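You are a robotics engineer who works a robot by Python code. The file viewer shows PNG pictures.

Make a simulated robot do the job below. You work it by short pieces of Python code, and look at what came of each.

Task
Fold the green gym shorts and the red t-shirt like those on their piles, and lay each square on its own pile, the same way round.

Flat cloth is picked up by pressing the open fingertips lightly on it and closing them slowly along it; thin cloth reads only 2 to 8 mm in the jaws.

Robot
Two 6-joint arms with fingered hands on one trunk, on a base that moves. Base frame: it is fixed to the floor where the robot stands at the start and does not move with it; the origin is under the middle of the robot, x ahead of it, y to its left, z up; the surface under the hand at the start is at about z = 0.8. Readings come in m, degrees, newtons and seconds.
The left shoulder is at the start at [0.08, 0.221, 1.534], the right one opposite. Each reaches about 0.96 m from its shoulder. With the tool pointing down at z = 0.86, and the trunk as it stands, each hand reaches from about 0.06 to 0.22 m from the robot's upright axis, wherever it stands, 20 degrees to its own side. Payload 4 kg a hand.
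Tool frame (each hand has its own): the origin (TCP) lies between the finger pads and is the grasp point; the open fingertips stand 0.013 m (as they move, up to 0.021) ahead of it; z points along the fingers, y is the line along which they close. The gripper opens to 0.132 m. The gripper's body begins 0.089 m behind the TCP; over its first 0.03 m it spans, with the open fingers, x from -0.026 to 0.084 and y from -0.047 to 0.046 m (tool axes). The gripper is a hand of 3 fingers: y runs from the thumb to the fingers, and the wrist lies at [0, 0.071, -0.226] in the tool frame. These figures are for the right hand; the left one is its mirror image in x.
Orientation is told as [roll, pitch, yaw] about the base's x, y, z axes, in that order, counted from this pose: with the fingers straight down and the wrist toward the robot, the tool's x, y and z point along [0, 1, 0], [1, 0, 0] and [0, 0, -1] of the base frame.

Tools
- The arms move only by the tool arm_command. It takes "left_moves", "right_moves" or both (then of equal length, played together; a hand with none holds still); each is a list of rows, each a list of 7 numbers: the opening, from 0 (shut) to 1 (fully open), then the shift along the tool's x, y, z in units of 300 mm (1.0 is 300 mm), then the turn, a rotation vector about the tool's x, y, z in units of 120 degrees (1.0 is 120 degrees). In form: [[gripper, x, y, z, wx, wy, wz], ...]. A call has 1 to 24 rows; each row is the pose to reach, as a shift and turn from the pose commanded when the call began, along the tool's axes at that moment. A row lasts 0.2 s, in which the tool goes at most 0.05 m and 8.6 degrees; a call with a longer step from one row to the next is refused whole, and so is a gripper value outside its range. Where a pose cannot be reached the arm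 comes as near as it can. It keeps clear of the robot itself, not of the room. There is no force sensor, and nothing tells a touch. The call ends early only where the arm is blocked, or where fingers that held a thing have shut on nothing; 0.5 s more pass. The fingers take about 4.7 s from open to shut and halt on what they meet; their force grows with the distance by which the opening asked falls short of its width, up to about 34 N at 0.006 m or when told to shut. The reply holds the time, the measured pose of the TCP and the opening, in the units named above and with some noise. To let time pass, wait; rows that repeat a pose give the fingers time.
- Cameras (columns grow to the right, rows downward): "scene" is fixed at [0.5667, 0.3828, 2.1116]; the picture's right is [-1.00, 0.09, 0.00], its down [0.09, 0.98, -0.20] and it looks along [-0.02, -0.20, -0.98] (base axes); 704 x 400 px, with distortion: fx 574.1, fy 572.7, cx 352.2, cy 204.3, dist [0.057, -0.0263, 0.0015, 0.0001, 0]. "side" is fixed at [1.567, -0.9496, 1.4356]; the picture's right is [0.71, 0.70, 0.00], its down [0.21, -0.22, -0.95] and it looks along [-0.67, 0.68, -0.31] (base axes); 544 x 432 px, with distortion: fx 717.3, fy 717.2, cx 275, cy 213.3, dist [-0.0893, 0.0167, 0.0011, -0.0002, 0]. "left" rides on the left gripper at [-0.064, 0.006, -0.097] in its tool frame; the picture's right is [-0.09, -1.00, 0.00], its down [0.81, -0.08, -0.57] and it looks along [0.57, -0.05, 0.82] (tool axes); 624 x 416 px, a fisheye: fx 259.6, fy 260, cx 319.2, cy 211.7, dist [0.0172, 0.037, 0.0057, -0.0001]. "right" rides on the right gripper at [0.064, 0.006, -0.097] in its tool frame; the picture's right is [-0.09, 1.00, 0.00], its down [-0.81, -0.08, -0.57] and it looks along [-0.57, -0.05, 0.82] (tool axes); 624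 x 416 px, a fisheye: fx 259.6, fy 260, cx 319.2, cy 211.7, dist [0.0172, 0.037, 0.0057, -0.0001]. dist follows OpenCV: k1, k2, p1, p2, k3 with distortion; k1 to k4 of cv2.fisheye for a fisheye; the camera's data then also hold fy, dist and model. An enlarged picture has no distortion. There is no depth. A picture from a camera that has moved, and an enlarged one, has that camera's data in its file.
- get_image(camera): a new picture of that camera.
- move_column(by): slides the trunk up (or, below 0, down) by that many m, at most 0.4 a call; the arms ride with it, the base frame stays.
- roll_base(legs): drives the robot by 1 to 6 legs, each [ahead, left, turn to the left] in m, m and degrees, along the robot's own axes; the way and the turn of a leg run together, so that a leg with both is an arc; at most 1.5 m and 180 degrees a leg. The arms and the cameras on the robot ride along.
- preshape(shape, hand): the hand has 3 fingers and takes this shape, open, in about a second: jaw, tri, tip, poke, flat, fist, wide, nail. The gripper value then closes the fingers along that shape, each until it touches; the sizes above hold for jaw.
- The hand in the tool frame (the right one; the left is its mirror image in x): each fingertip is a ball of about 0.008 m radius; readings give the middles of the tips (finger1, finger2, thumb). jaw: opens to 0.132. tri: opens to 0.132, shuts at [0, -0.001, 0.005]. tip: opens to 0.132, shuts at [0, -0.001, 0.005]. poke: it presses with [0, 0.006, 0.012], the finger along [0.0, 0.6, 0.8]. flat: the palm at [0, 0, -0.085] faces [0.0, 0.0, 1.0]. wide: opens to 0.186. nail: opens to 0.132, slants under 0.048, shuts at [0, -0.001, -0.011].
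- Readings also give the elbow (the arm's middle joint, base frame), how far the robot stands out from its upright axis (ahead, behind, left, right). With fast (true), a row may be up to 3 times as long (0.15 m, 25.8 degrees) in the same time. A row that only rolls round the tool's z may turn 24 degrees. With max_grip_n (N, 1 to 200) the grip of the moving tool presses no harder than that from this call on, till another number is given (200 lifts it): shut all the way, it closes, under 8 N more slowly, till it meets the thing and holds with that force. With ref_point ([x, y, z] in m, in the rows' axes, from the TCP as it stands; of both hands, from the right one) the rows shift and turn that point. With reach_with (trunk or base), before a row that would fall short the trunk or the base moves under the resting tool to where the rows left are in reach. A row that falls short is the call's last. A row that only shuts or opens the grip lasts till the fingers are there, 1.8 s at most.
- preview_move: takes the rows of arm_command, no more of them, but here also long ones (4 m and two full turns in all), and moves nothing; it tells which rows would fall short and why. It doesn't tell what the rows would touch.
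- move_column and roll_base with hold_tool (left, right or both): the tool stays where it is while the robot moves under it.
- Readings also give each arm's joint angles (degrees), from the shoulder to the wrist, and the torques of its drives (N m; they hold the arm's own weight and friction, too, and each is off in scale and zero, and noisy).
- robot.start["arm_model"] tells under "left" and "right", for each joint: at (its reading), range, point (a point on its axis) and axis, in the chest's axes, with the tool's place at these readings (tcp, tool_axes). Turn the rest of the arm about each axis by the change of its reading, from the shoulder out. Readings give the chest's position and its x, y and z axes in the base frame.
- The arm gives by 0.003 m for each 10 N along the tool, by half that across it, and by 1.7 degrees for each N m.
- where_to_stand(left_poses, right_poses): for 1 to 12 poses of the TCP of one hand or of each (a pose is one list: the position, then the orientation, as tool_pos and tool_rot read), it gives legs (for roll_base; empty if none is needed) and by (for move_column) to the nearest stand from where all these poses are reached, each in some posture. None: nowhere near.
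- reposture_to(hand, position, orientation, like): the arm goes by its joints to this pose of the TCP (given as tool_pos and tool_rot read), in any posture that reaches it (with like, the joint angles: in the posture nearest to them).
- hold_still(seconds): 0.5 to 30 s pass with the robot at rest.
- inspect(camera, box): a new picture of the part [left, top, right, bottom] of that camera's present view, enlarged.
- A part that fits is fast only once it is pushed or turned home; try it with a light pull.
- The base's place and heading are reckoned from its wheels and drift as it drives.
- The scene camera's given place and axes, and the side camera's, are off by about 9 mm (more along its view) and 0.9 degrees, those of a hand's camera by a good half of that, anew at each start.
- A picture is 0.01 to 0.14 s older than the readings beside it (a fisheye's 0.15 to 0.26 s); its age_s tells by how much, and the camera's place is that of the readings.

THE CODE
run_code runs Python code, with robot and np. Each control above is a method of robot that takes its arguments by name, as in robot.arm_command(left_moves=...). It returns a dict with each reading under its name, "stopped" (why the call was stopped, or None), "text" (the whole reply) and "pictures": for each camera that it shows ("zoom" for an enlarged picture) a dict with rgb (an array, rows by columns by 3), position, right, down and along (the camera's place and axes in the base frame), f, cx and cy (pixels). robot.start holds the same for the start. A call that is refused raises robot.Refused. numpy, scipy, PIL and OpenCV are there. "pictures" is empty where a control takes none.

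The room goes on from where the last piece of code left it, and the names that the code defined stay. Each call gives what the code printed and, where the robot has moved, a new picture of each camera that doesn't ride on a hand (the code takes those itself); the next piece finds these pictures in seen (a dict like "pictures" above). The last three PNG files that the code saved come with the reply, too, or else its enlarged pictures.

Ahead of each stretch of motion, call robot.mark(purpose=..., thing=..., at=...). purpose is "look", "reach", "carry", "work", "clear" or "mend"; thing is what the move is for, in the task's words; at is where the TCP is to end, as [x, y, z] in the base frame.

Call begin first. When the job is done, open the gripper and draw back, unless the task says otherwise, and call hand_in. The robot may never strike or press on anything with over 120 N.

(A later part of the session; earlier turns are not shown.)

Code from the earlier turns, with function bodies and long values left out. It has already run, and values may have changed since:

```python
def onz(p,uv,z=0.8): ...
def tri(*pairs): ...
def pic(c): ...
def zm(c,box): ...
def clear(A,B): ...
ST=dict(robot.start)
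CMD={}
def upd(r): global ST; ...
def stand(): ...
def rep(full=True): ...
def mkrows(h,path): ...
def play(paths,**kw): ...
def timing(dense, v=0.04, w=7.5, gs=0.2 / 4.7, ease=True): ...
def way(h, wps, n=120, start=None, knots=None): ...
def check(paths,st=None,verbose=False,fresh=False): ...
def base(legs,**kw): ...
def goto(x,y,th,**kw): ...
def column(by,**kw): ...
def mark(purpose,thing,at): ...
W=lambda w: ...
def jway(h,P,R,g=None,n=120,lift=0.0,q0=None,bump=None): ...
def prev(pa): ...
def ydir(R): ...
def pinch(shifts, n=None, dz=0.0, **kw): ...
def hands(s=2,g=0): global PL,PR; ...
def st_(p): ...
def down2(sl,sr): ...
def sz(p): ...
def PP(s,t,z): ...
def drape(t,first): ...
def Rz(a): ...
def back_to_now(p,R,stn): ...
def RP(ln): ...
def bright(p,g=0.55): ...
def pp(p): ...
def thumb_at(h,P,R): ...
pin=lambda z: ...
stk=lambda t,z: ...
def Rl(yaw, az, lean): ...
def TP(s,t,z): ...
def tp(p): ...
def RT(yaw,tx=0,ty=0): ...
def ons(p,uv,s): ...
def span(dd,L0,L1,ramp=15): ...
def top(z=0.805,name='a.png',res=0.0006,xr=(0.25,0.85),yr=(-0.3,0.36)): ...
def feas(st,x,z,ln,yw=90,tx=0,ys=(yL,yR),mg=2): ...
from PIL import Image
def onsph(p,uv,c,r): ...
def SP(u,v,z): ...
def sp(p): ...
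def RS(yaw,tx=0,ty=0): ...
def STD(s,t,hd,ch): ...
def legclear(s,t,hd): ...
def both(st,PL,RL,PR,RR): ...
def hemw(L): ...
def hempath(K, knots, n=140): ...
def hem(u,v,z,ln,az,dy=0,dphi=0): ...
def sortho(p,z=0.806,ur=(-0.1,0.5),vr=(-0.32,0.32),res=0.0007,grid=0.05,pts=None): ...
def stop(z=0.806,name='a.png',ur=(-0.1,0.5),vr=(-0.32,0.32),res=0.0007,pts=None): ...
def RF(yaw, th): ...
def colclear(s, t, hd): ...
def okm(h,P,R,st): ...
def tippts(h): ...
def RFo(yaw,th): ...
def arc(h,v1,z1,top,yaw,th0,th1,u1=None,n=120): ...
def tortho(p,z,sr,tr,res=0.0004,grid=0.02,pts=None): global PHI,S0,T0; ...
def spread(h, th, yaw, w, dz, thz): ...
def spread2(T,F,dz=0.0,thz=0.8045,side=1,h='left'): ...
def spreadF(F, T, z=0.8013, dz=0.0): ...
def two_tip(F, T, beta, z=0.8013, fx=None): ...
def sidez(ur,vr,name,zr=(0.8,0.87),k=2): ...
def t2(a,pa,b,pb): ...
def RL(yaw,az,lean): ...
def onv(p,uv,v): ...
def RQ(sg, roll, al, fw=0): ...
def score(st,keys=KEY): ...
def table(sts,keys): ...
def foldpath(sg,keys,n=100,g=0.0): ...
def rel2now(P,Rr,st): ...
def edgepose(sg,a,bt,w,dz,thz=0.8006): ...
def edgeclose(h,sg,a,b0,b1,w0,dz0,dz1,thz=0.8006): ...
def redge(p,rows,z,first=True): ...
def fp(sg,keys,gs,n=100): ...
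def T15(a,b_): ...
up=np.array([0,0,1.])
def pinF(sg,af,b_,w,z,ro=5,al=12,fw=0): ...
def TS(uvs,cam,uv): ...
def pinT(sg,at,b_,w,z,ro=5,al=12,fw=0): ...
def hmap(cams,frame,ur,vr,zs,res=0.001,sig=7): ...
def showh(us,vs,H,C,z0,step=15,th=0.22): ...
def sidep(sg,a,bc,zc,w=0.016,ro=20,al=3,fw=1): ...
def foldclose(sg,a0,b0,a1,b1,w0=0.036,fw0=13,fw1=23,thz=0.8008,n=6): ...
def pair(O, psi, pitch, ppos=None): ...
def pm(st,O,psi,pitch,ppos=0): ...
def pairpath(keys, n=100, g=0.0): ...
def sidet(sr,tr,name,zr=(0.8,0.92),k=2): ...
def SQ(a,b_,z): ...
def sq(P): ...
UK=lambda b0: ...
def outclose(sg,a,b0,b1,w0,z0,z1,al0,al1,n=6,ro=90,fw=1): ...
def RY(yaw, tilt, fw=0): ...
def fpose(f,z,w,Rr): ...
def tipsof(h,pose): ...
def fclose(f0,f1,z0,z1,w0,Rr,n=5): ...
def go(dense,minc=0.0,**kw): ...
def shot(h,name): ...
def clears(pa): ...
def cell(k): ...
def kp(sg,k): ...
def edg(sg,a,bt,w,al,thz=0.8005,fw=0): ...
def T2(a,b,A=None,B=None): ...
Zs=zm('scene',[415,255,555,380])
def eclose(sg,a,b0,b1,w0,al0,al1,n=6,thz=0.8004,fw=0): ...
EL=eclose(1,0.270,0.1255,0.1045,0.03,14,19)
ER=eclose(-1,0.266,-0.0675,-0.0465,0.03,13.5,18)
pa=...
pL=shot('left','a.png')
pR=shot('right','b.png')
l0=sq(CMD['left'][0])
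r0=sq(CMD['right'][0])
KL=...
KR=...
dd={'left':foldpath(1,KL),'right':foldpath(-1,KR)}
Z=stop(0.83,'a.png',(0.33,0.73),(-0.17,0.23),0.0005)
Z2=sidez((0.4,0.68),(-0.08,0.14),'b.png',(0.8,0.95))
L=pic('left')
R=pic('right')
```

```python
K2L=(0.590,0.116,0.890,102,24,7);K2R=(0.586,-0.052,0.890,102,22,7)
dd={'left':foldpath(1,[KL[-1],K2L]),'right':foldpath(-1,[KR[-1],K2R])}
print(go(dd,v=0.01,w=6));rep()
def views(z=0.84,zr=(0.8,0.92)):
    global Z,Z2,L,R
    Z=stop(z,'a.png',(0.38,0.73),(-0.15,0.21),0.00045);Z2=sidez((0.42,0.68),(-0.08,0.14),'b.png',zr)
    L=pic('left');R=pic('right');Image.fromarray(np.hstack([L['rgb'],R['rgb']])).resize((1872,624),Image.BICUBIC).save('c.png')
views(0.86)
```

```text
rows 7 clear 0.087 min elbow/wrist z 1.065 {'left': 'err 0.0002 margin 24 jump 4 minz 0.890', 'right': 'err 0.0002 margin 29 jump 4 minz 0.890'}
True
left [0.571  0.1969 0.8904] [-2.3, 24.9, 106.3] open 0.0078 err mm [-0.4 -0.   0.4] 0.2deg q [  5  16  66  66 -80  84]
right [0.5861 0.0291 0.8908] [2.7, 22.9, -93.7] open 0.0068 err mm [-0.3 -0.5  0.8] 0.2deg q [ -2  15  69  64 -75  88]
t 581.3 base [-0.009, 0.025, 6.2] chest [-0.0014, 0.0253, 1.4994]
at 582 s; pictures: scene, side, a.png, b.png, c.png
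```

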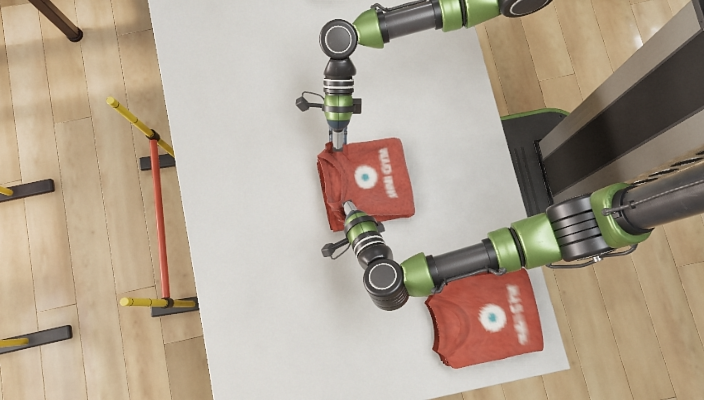

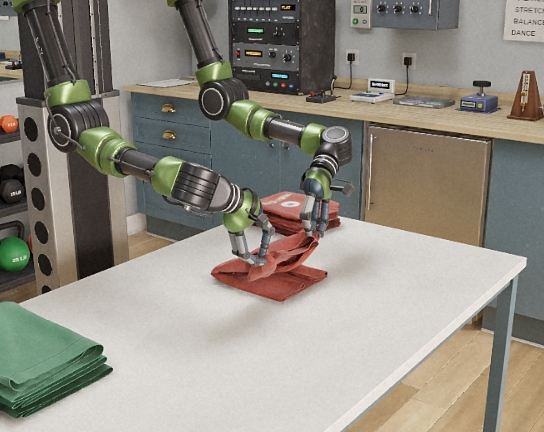

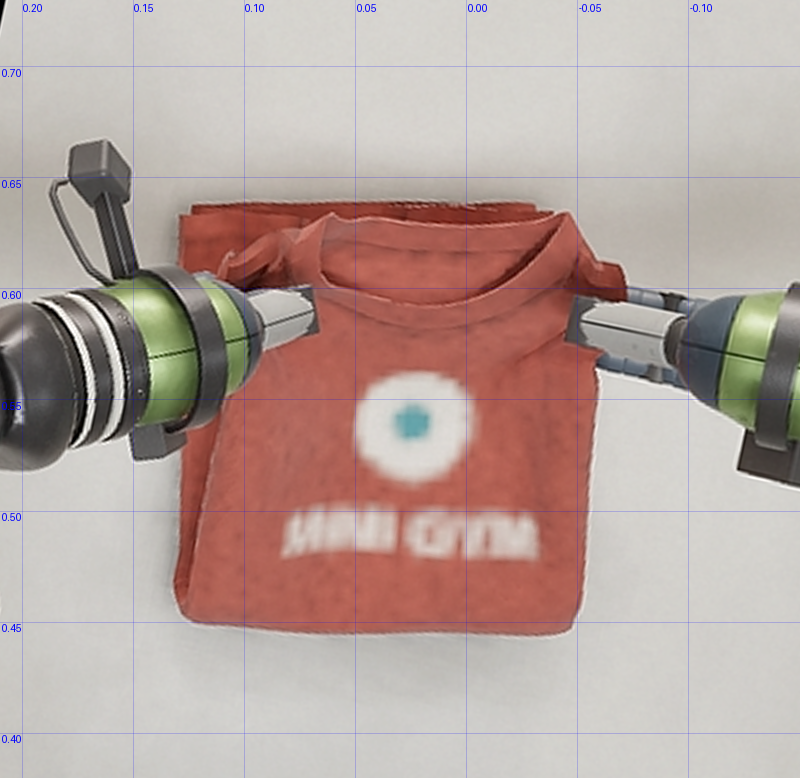

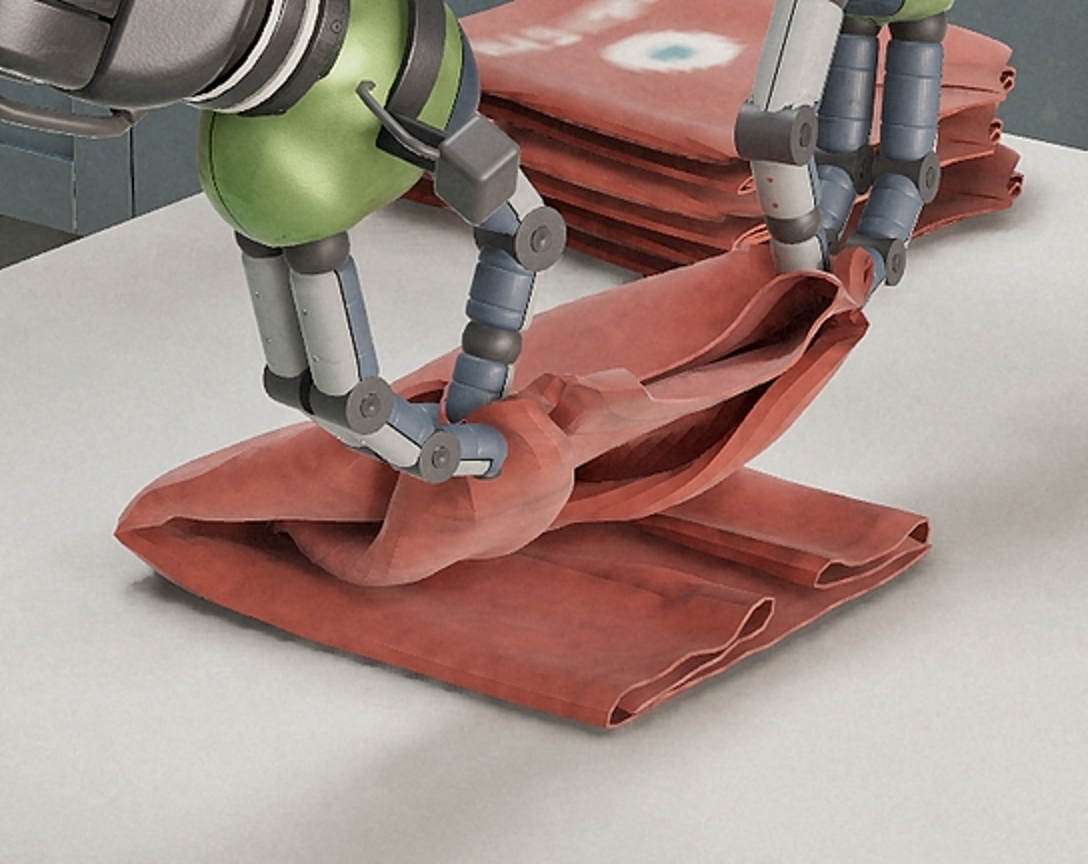

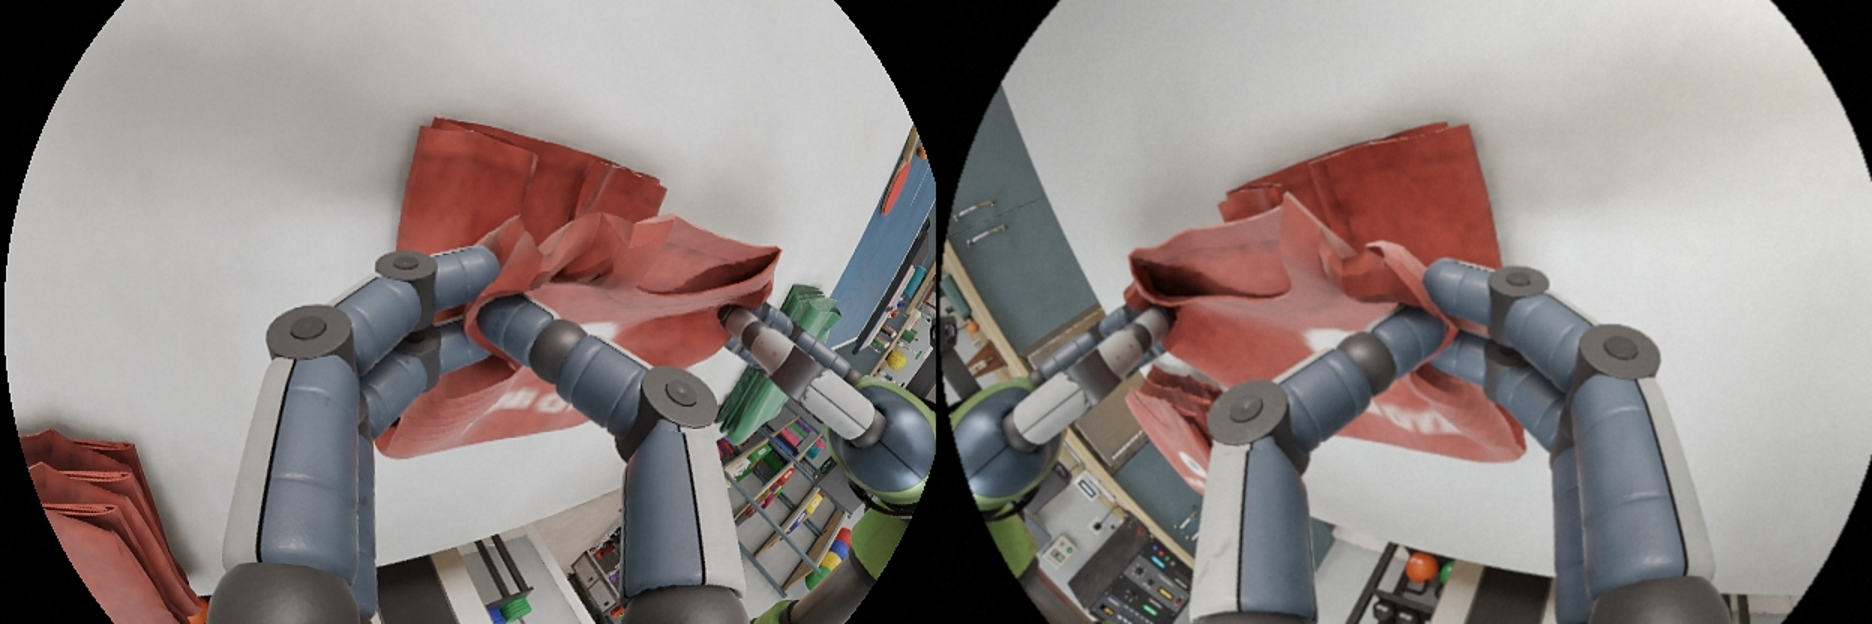

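```python
st=stand()
for al,fw,ro in [(30,4,100),(35,6,98),(40,8,95),(45,10,95)]:
    print(al,okm('left',SQ(0.612,0.116,0.842),RQ(1,ro,al,fw),st)[0],okm('right',SQ(0.608,-0.051,0.842),RQ(-1,ro,al,fw),st)[0])
K3L=(0.611,0.116,0.848,98,34,5);K3R=(0.607,-0.051,0.848,98,34,5)
dd={'left':foldpath(1,[K2L,(0.603,0.116,0.871,102,28,5),K3L]),'right':foldpath(-1,[K2R,(0.599,-0.052,0.871,102,27,5),K3R])}
print(go(dd,v=0.01,w=5));rep();views(0.835,(0.8,0.88))
```

```text
30 9.37331925763818 13.839954584570851
35 -1 -1
40 -1 -1
45 -1 -1
rows 7 clear 0.097 min elbow/wrist z 0.995 {'left': 'err 0.0013 margin 10 jump 12 minz 0.848', 'right': 'err 0.0002 margin 20 jump 9 minz 0.848'}
True
left [0.5928 0.1994 0.8467] [-0.6, 34.5, 102.9] open 0.0076 err mm [ 0.6  0.1 -1.3] 0.2deg q [  8  35  22  76 -82  57]
right [0.6071 0.0322 0.8485] [0.8, 34.3, -89.9] open 0.0068 err mm [-0.1 -0.7  0.5] 0.3deg q [  3  30  31  78 -79  62]
t 584.4 base [-0.009, 0.025, 6.2] chest [-0.0005, 0.0255, 1.4994]
at 585 s; pictures: scene, side, a.png, b.png, c.png
```

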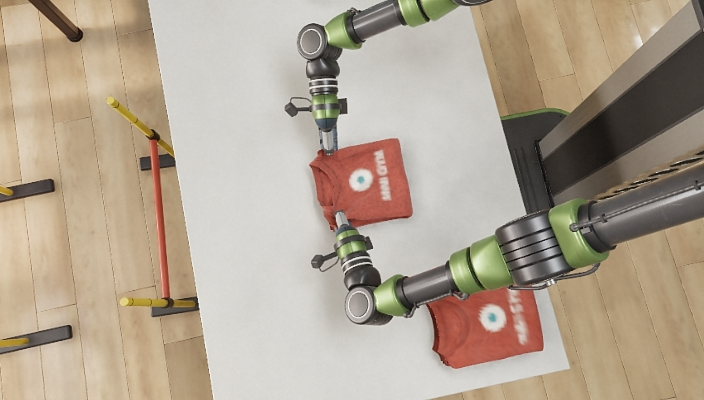

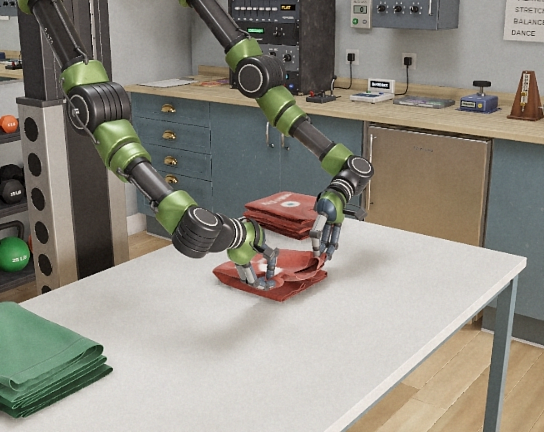

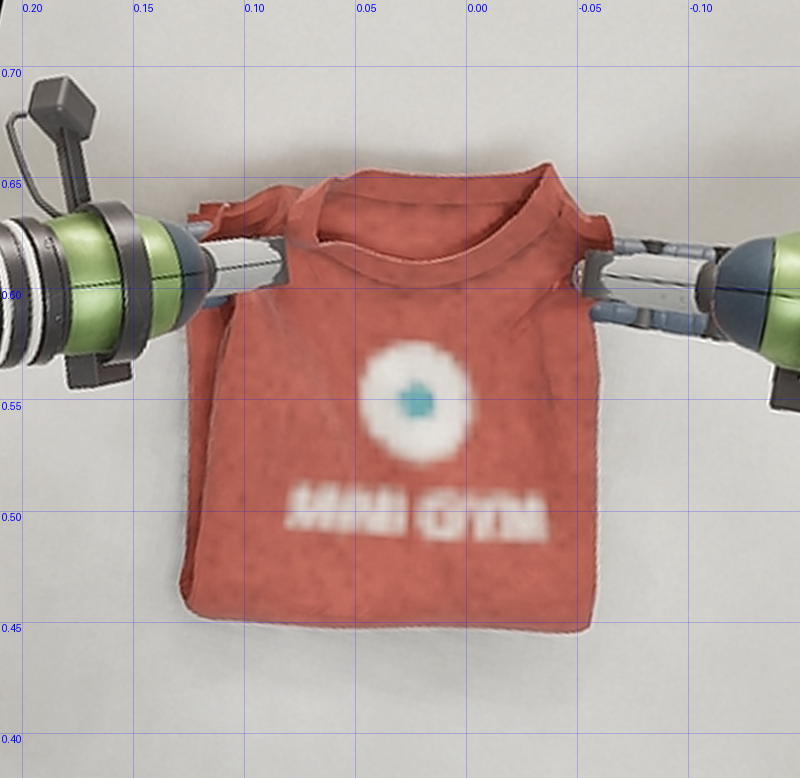

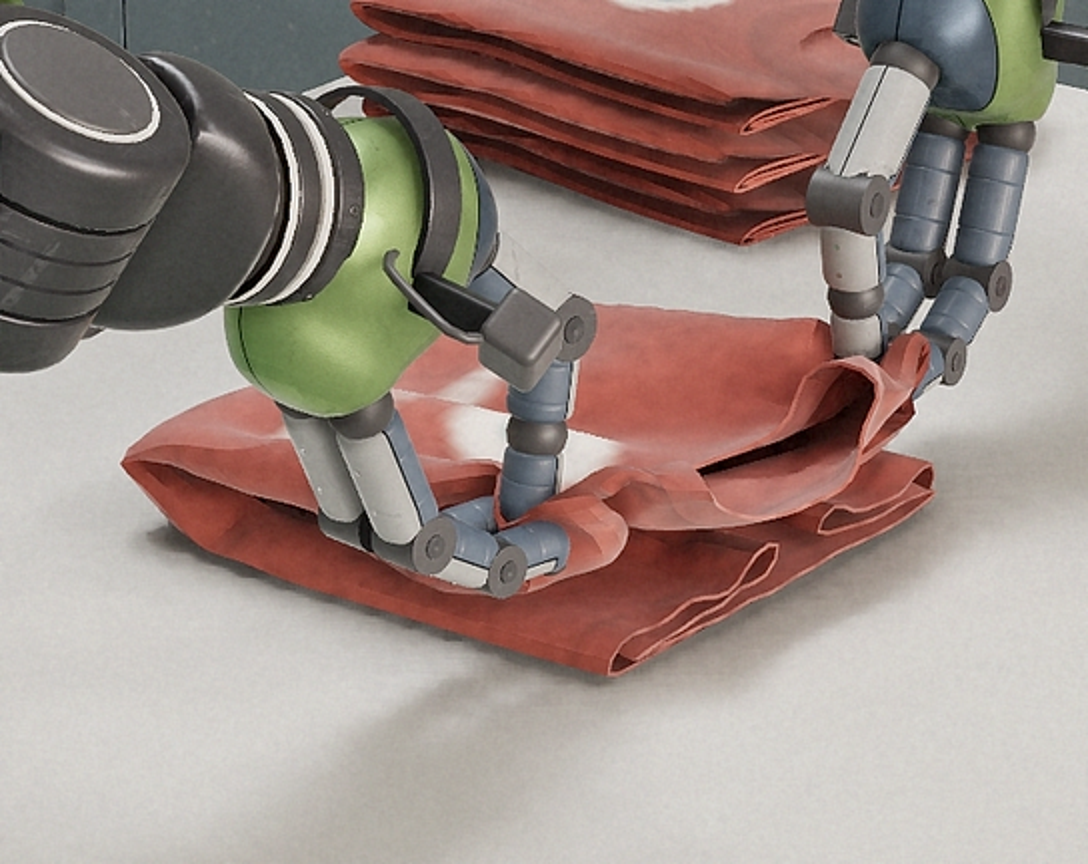

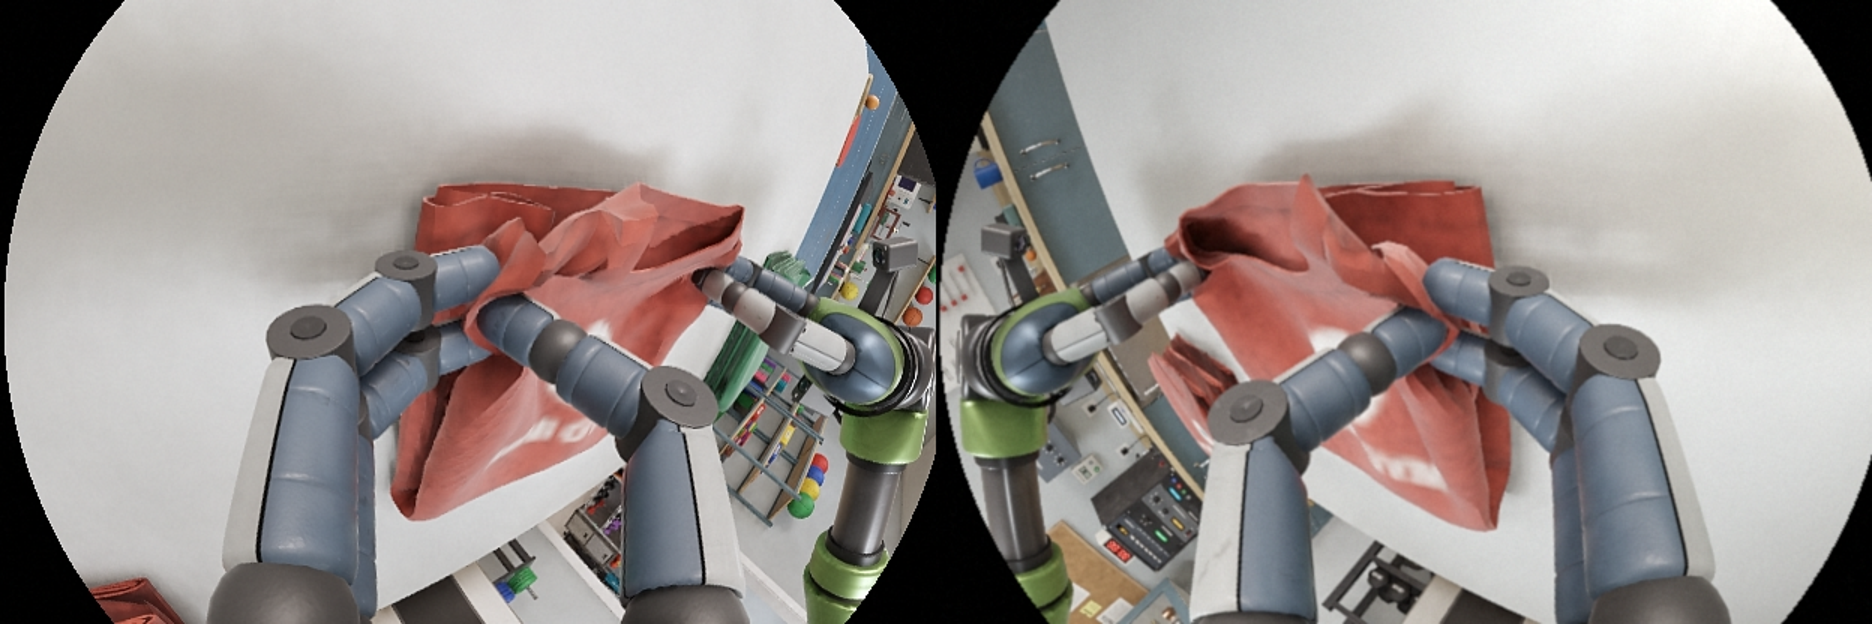

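```python
Zp=sidet((0.39,0.49),(0.29,0.40),'a.png',(0.80,0.86))
Zs=zm('scene',[418,272,478,372]);tortho(bright(Zs,0.8),0.853,(0.40,0.50),(0.27,0.50),0.0002,0.01).save('b.png')
for nm,a,b_ in [('collar A',(742,207),(1306,176)),('collar B',(640,184),(1183,213)),('hem B',(424,203),(1183,215))]: print(nm,T15(a,b_))
```

```text
collar A (array([ 0.657, -0.029,  0.859]), array([ 0.657, -0.029,  0.859]), [0.0, 0.0])
collar B (array([0.653, 0.076, 0.856]), array([0.653, 0.076, 0.856]), [0.0037, 0.0037])
hem B (array([0.642, 0.14 , 0.834]), array([0.642, 0.14 , 0.834]), [0.0005, 0.0005])
at 585 s; pictures: a.png, b.png
```

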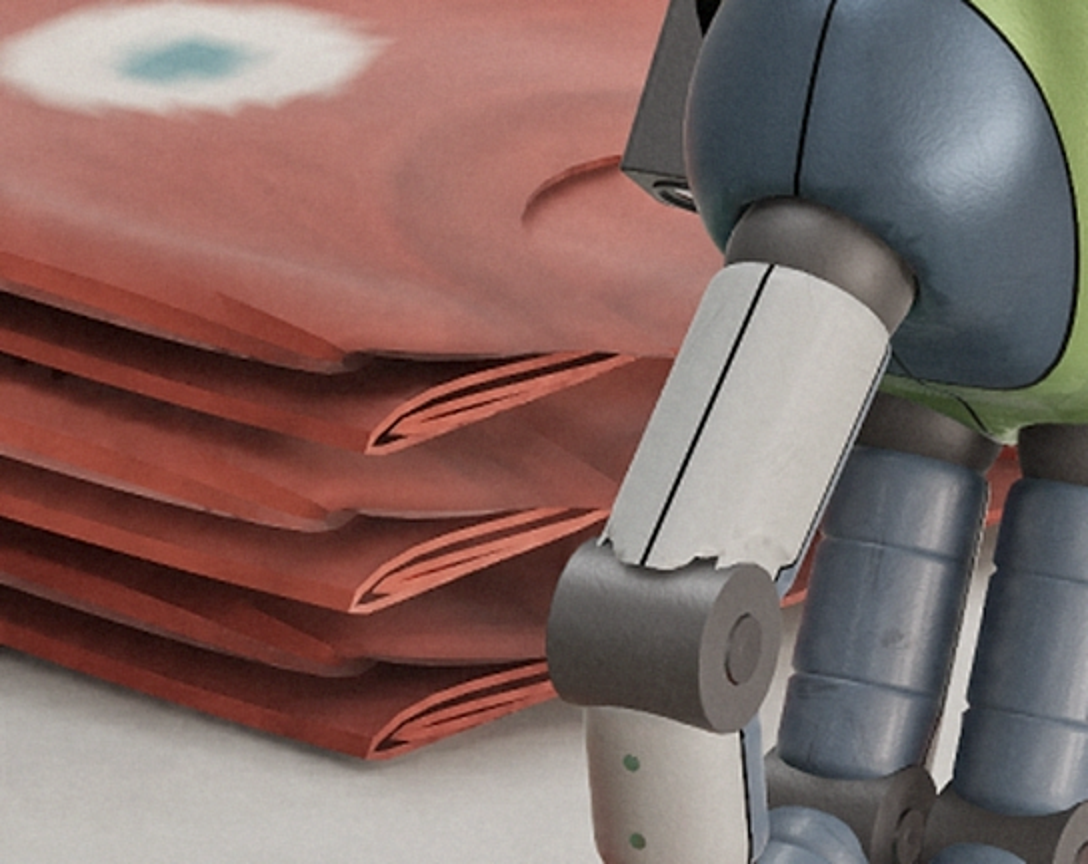

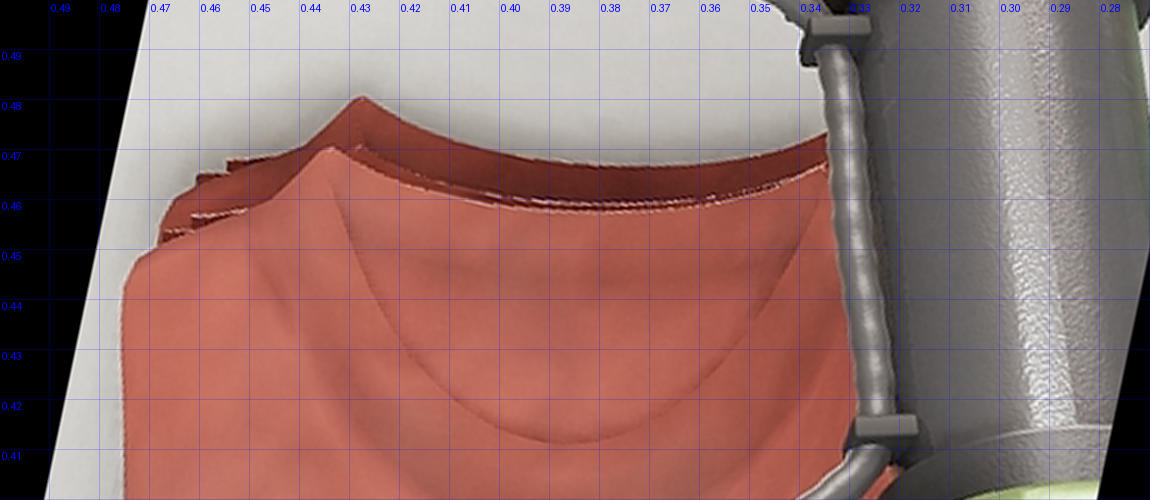

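```python
K4L=(0.594,0.116,0.840,96,34,4);K4R=(0.592,-0.051,0.840,96,34,4)
dd={'left':foldpath(1,[K3L,(0.596,0.116,0.868,100,30,5),(0.588,0.116,0.860,99,31,5),K4L]),'right':foldpath(-1,[K3R,(0.593,-0.051,0.868,100,30,5),(0.586,-0.051,0.860,99,31,5),K4R])}
print(go(dd,v=0.01,w=5));rep();views(0.835,(0.8,0.88))
```

```text
rows 8 clear 0.097 min elbow/wrist z 0.987 {'left': 'err 0.0002 margin 19 jump 12 minz 0.840', 'right': 'err 0.0001 margin 24 jump 10 minz 0.840'}
True
left [0.5753 0.1969 0.8413] [-0.7, 34.0, 101.0] open 0.0076 err mm [-0.1 -0.5  1.3] 0.2deg q [  8  31  29  75 -84  59]
right [0.5917 0.0305 0.8412] [0.8, 33.9, -88.2] open 0.0068 err mm [-0.6 -0.7  1.2] 0.3deg q [  3  28  33  77 -80  62]
t 587.7 base [-0.009, 0.025, 6.2] chest [-0.0008, 0.0254, 1.4994]
at 588 s; pictures: scene, side, a.png, b.png, c.png
```

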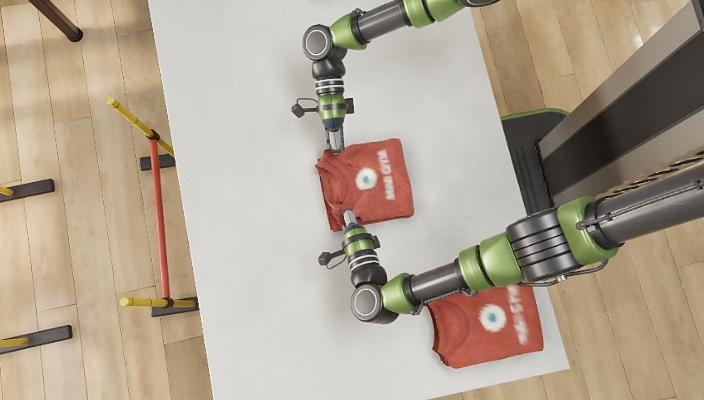

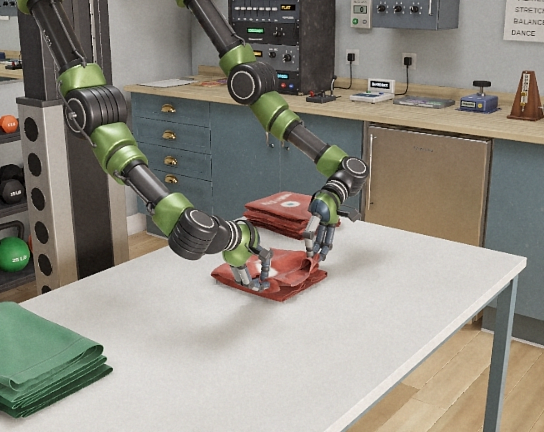

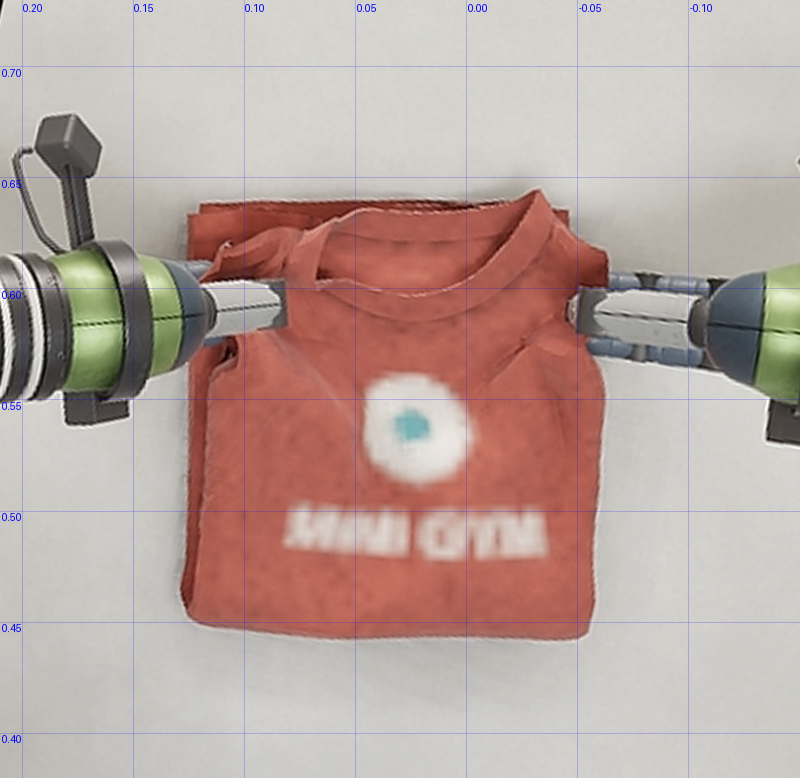

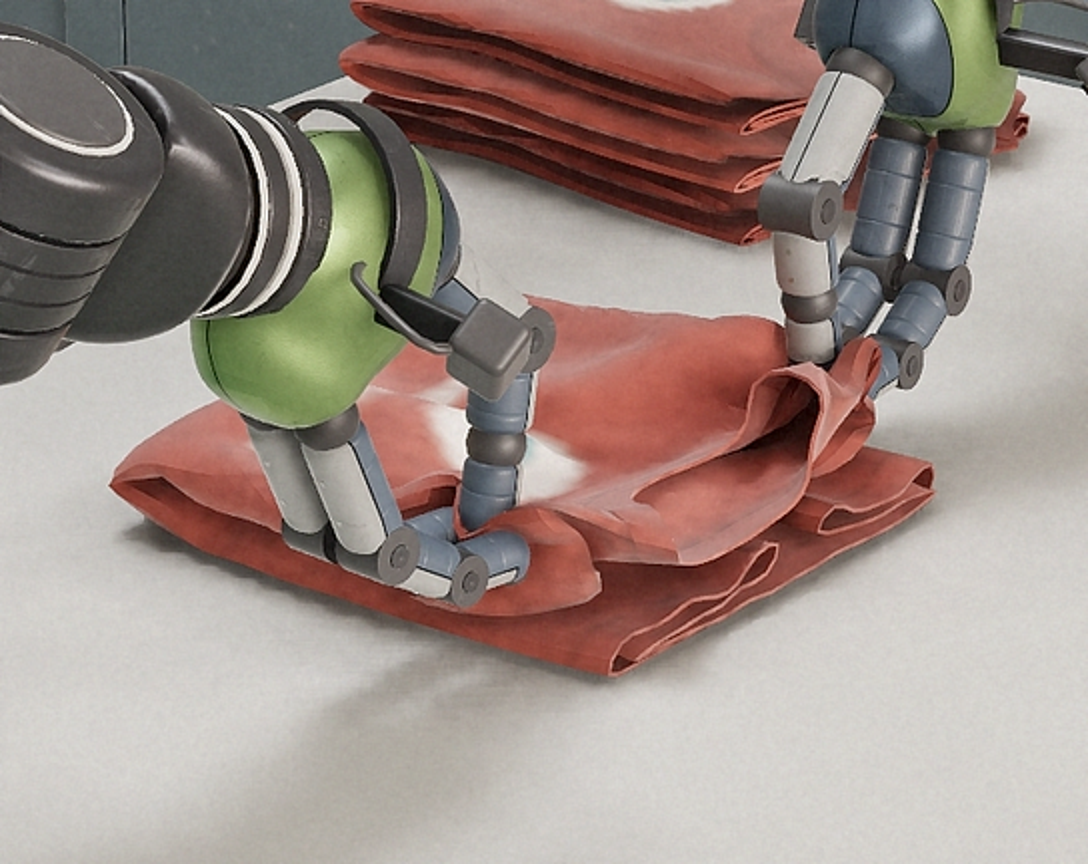

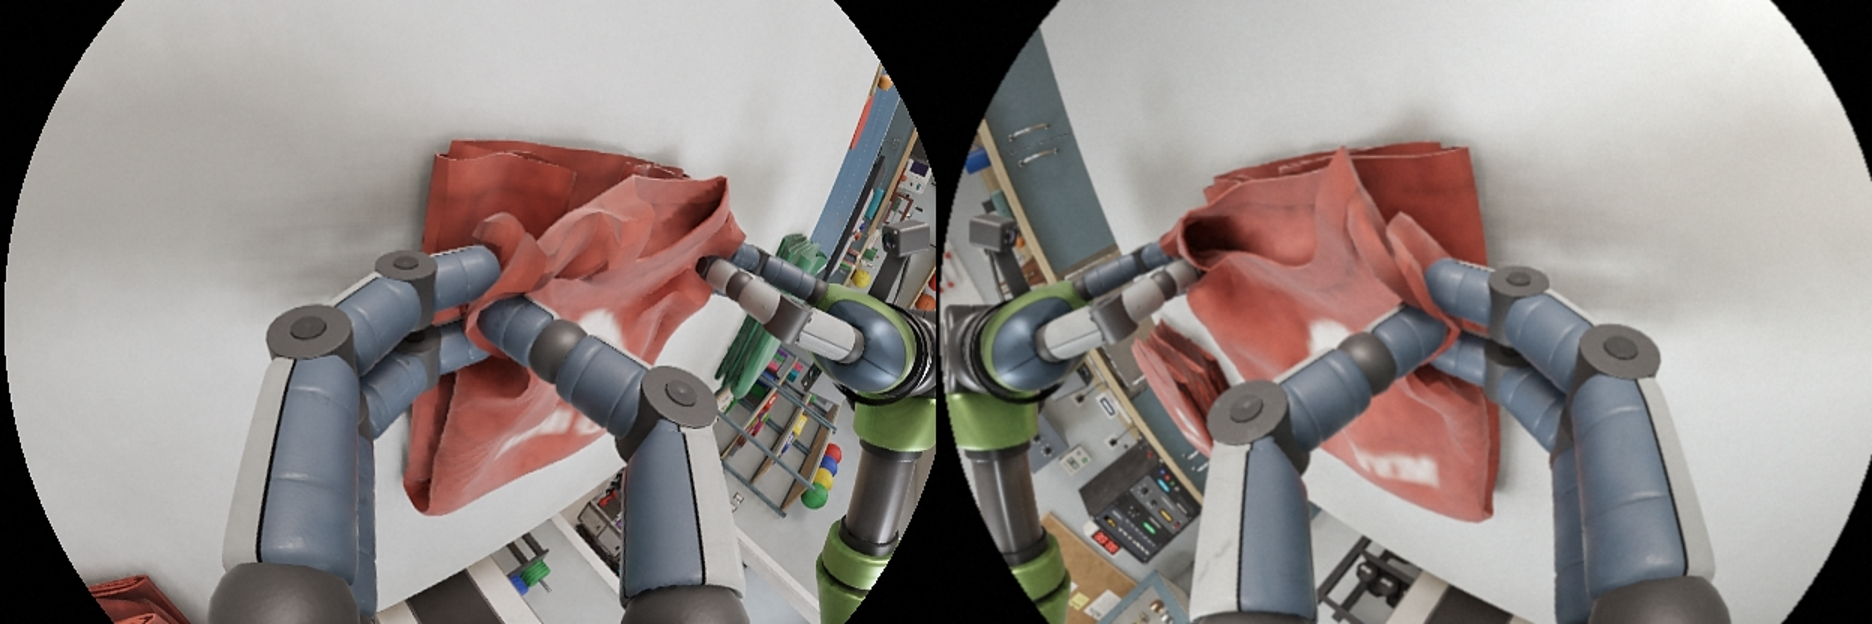

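```python
mark('clear','red t-shirt',SQ(0.585,0.135,0.875))
dd={'left':fp(1,[K4L,(0.595,0.118,0.843,96,33,4),(0.596,0.123,0.846,95,30,4),(0.594,0.138,0.850,93,22,4),(0.585,0.135,0.878,90,14,4)],[0,0.012,0.024,0.03,0.034]),
    'right':fp(-1,[K4R,(0.592,-0.051,0.843,96,33,4),(0.593,-0.055,0.847,95,30,4),(0.591,-0.070,0.853,93,22,4),(0.583,-0.069,0.878,90,14,4)],[0,0.012,0.024,0.03,0.034])}
print(go(dd,v=0.012,w=5));rep();views(0.835,(0.8,0.88))
```

```text
rows 10 clear 0.097 min elbow/wrist z 0.988 {'left': 'err 0.0002 margin 19 jump 8 minz 0.841', 'right': 'err 0.0001 margin 24 jump 7 minz 0.841'}
True
left [0.5633 0.2145 0.8786] [-4.1, 14.3, 95.6] open 0.0316 err mm [-1.  -0.8  0.6] 0.3deg q [  4  18  66  55 -87  80]
right [0.5842 0.0118 0.8793] [4.1, 14.2, -82.7] open 0.0338 err mm [-1.2 -0.5  1.3] 0.3deg q [ -2  18  66  55 -82  83]
t 590.7 base [-0.009, 0.025, 6.2] chest [-0.0012, 0.0254, 1.4994]
at 591 s; pictures: scene, side, a.png, b.png, c.png
```

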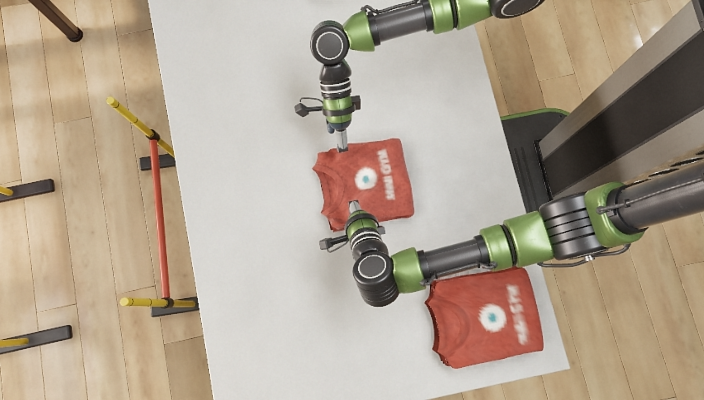

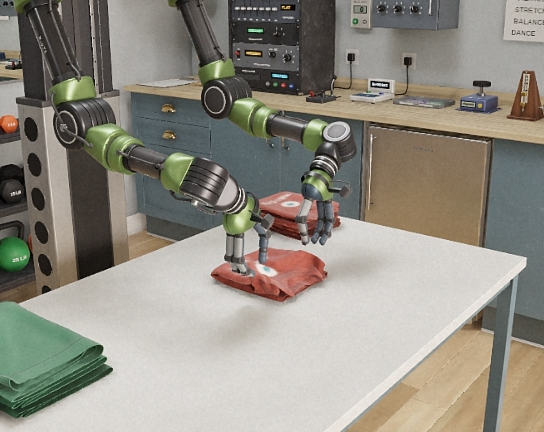

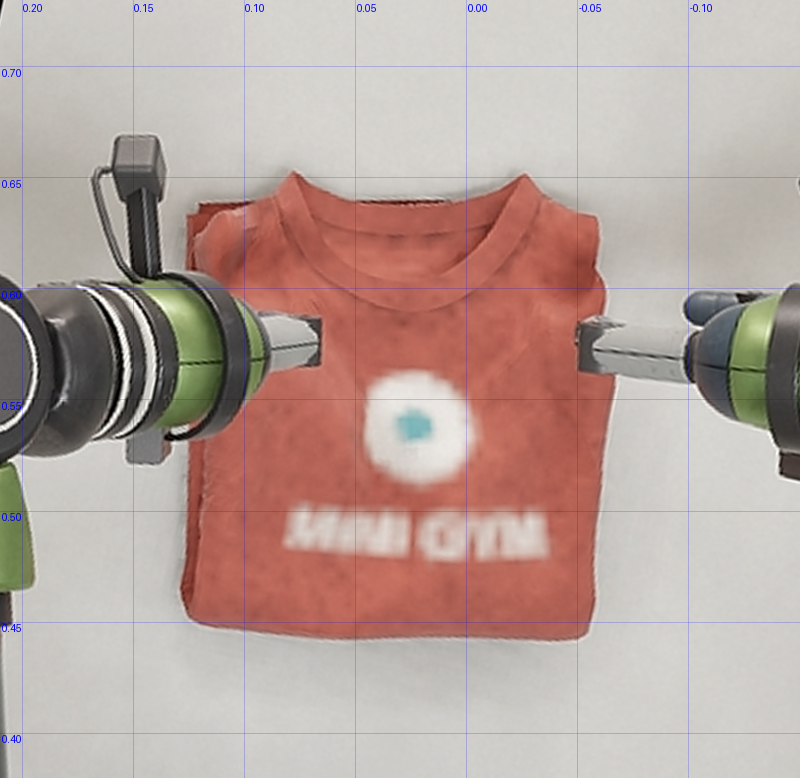

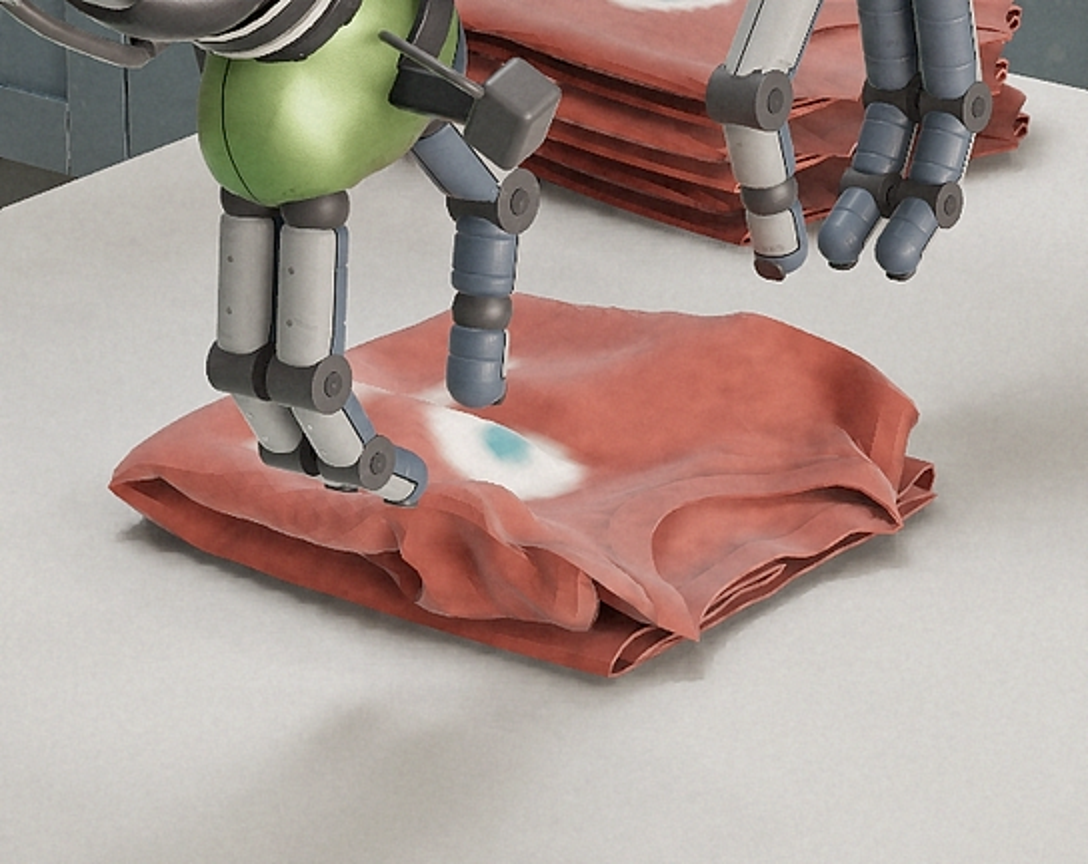

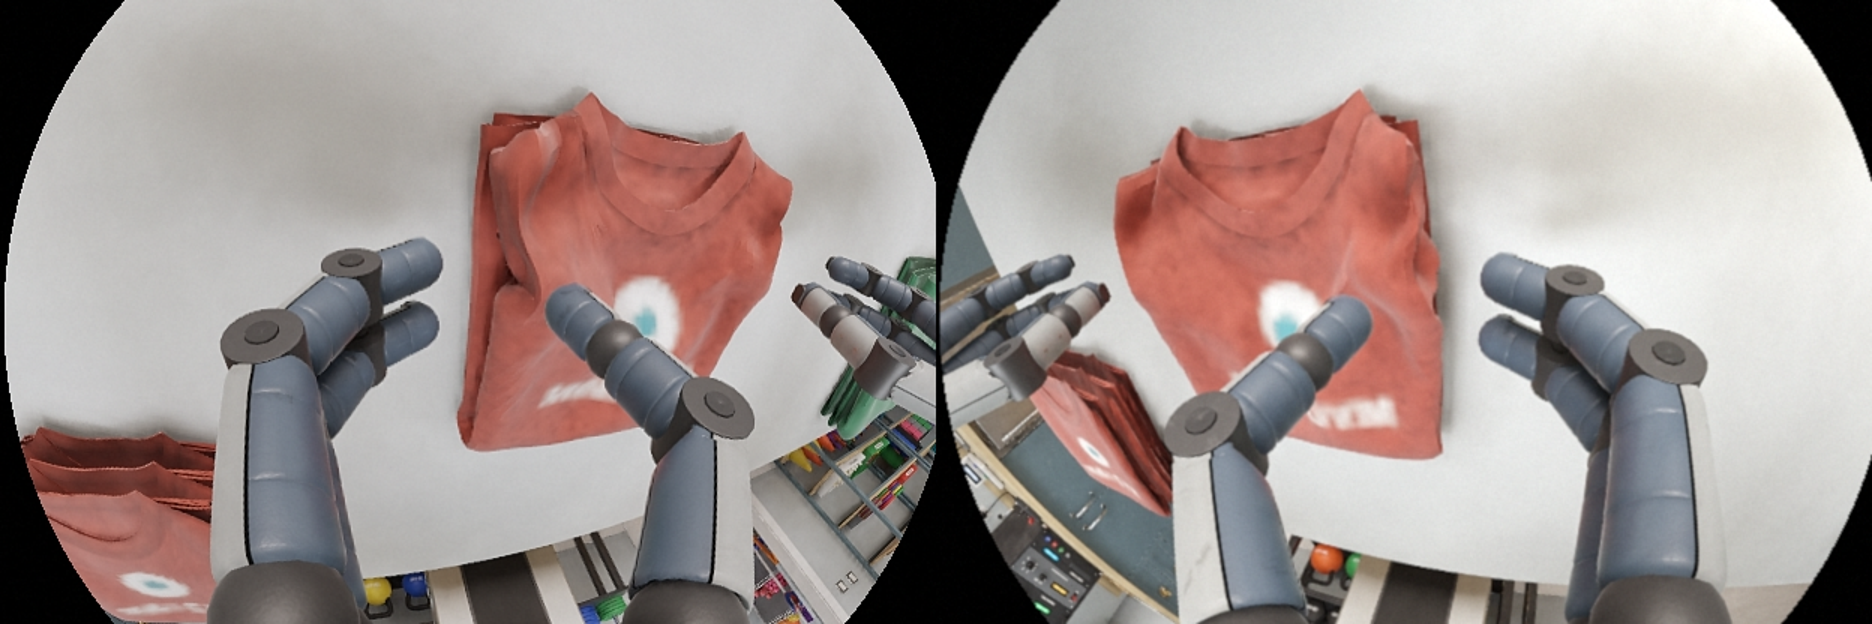

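```python
for nm,a,b_ in [('collar A',(744,131),(1360,89)),('collar B',(591,92),(1183,127)),('sh A',(792,181),(1411,140)),('sh B',(493,152),(1118,181)),('logo',(645,322),(1286,327))]: print(nm,T15(a,b_)[1:])
print('lower B edge',[sp(onz(L,np.array(a)/1.5,0.807))[:2] for a in [(482,126),(474,220),(468,300),(462,380)]])
print('lower A edge',[sp(onz(R,(np.array(a)-[936,0])/1.5,0.807))[:2] for a in [(1418,121),(1428,180),(1436,240),(1441,300)]])
print('top B edge',[[sp(onz(L,np.array(a)/1.5,z))[:2] for z in (0.825,0.84)] for a in [(490,180),(500,240),(495,300)]])
print('top A edge',[[sp(onz(R,(np.array(a)-[936,0])/1.5,z))[:2] for z in (0.82,0.835)] for a in [(1424,190),(1438,250),(1441,320)]])
print('B crest',[onv(Z2,np.array(a),v) for a,v in [((750,313),0.115),((520,293),0.115),((918,410),0.11)]],'A crest',[onv(Z2,np.array(a),v) for a,v in [((480,483),-0.035),((250,450),-0.045)]])
def hp(sg,s,t,z,al,fw,ro=90): return TP(s,t,z),RQ(sg,ro,al,fw)
poses=[(0.27,1.035,50),(0.30,1.0,45),(0.35,0.95,30),(0.387,0.885,5),(0.387,0.875,0)]
for (s_,t_,hd) in [(0,0.025,0),(0,0.12,0),(0,0.2,0),(-0.05,0.25,0),(-0.1,0.3,0),(-0.13,0.35,0)]:
  for ch in (1.5,1.58):
    st=STD(s_,t_,hd,ch);o=[]
    for s,z,fw in poses:
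        l,Ll=okm('left',*hp(1,s,0.388+0.072,z,18,fw),st);r,Lr=okm('right',*hp(-1,s,0.388-0.072,z,18,fw),st);o.append('%3d %3d %.2f'%(l,r,clear(Ll,Lr)))
    print(s_,t_,ch,'leg %.2f'%legclear(s_,t_,hd),' | '.join(o))
```

```text
collar A (array([ 0.655, -0.03 ,  0.812]), [0.0004, 0.0004])
collar B (array([0.654, 0.077, 0.811]), [0.0005, 0.0005])
sh A (array([ 0.634, -0.058,  0.836]), [0.0013, 0.0013])
sh B (array([0.629, 0.126, 0.828]), [0.0044, 0.0044])
logo (array([0.539, 0.024, 0.827]), [0.0004, 0.0004])
lower B edge [array([0.633, 0.125]), array([0.59 , 0.125]), array([0.548, 0.125]), array([0.494, 0.125])]
lower A edge [array([ 0.638, -0.054]), array([ 0.611, -0.056]), array([ 0.583, -0.058]), array([ 0.55 , -0.059])]
top B edge [[array([0.613, 0.125]), array([0.616, 0.129])], [array([0.587, 0.118]), array([0.592, 0.123])], [array([0.557, 0.117]), array([0.566, 0.122])]]
top A edge [[array([ 0.61 , -0.057]), array([ 0.613, -0.061])], [array([ 0.583, -0.062]), array([ 0.589, -0.065])], [array([ 0.547, -0.062]), array([ 0.556, -0.065])]]
B crest [array([0.567, 0.115, 0.851]), array([0.471, 0.115, 0.835]), array([0.636, 0.11 , 0.835])] A crest [array([ 0.574, -0.035,  0.842]), array([ 0.49 , -0.045,  0.835])]
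0 0.025 1.5 leg 0.19  -1  15 -0.02 |  -1  21 0.00 |  -1  41 0.07 |  -1  52 0.10 |  -1  47 0.10
0 0.025 1.58 leg 0.19  -1   0 -0.01 |  -1   8 0.02 |  -1  42 0.09 |   2  28 0.07 |   4  18 0.07
0 0.12 1.5 leg 0.09  -1  18 -0.03 |  -1  29 0.02 |  -1  44 0.11 |  -1  61 0.09 |  -1  60 0.08
0 0.12 1.58 leg 0.09  -1   3 -0.01 |  -1  20 0.04 |  -1  49 0.08 |   4  49 0.07 |   5  43 0.07
0 0.2 1.5 leg 0.01  -1  21 -0.02 |  -1  26 0.07 |  -1  35 0.08 |   2  55 0.07 |   2  54 0.07
0 0.2 1.58 leg 0.01  -1   5 0.02 |  -1  40 0.09 |   6  50 0.07 |  11  59 0.07 |  11  54 0.07
-0.05 0.25 1.5 leg 0.00  -1  19 0.08 |   6  25 0.07 |  12  36 0.07 |  11  48 0.07 |  10  45 0.07
-0.05 0.25 1.58 leg 0.00   3  33 0.07 |  11  40 0.07 |  19  51 0.07 |  19  55 0.07 |  19  49 0.07
-0.1 0.3 1.5 leg 0.05  18  19 0.07 |  25  26 0.07 |  24  39 0.07 |  19  41 0.07 |  18  39 0.07
-0.1 0.3 1.58 leg 0.05  25  33 0.07 |  29  41 0.07 |  30  54 0.07 |  27  48 0.07 |  27  42 0.07
-0.13 0.35 1.5 leg 0.08  19  19 0.07 |  27  27 0.07 |  33  41 0.07 |  26  35 0.07 |  25  33 0.07
-0.13 0.35 1.58 leg 0.08  33  34 0.07 |  41  42 0.07 |  39  52 0.07 |  34  42 0.07 |  33  36 0.07
at 591 s; pictures: none, as the robot has not moved
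```

```python
GL=outclose(1,0.588,0.139,0.110,0.038,0.8003,0.8015,16,21,n=7,ro=90,fw=0)
GRt=outclose(-1,0.588,-0.073,-0.044,0.038,0.8003,0.8015,16,21,n=7,ro=90,fw=0)
print(tipsof('left',GL[0]),tipsof('left',GL[7]));print(tipsof('right',GRt[0]),tipsof('right',GRt[7]))
check2({'left':GL,'right':GRt},fresh=True)
mark('reach','red t-shirt',GL[7][0])
pa={'left':way('left',[(GL[0][0]+up*0.042+(SQ(0,0.003,0)-SQ(0,0,0)),GL[0][1],GL[0][2]),GL[0]],knots=[0,1,3]),'right':way('right',[(GRt[0][0]+up*0.042-(SQ(0,0.003,0)-SQ(0,0,0)),GRt[0][1],GRt[0][2]),GRt[0]],knots=[0,1,3])}
print(go(pa,v=0.014));rep();views(0.82,(0.8,0.86))
```

```text
[array([0.576, 0.139, 0.809]), array([0.6  , 0.139, 0.809]), array([0.588, 0.087, 0.825])] [array([0.576, 0.11 , 0.81 ]), array([0.6 , 0.11, 0.81]), array([0.588, 0.087, 0.82 ])]
[array([ 0.6  , -0.073,  0.809]), array([ 0.576, -0.073,  0.809]), array([ 0.588, -0.021,  0.825])] [array([ 0.6  , -0.044,  0.81 ]), array([ 0.576, -0.044,  0.81 ]), array([ 0.588, -0.021,  0.82 ])]
rows 11 clear 0.066 min elbow/wrist z 1.004 {'left': 'err 0.0002 margin 28 jump 2 minz 0.819', 'right': 'err 0.0002 margin 26 jump 2 minz 0.819'}
rows 7 clear 0.093 min elbow/wrist z 1.018 {'left': 'err 0.0002 margin 29 jump 5 minz 0.821', 'right': 'err 0.0002 margin 34 jump 5 minz 0.821'}
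True
left [0.5694 0.1951 0.8219] [-0.2, 16.2, 96.7] open 0.036 err mm [-0.2 -0.2  0.9] 0.4deg q [  2  26  42  58 -79  71]
right [0.5871 0.0324 0.8218] [0.2, 15.9, -83.6] open 0.0378 err mm [-0.9 -0.8  0.8] 0.3deg q [ -4  27  41  59 -75  74]
t 592.7 base [-0.009, 0.0251, 6.2] chest [-0.0014, 0.0254, 1.4995]
at 593 s; pictures: scene, side, a.png, b.png, c.png
```

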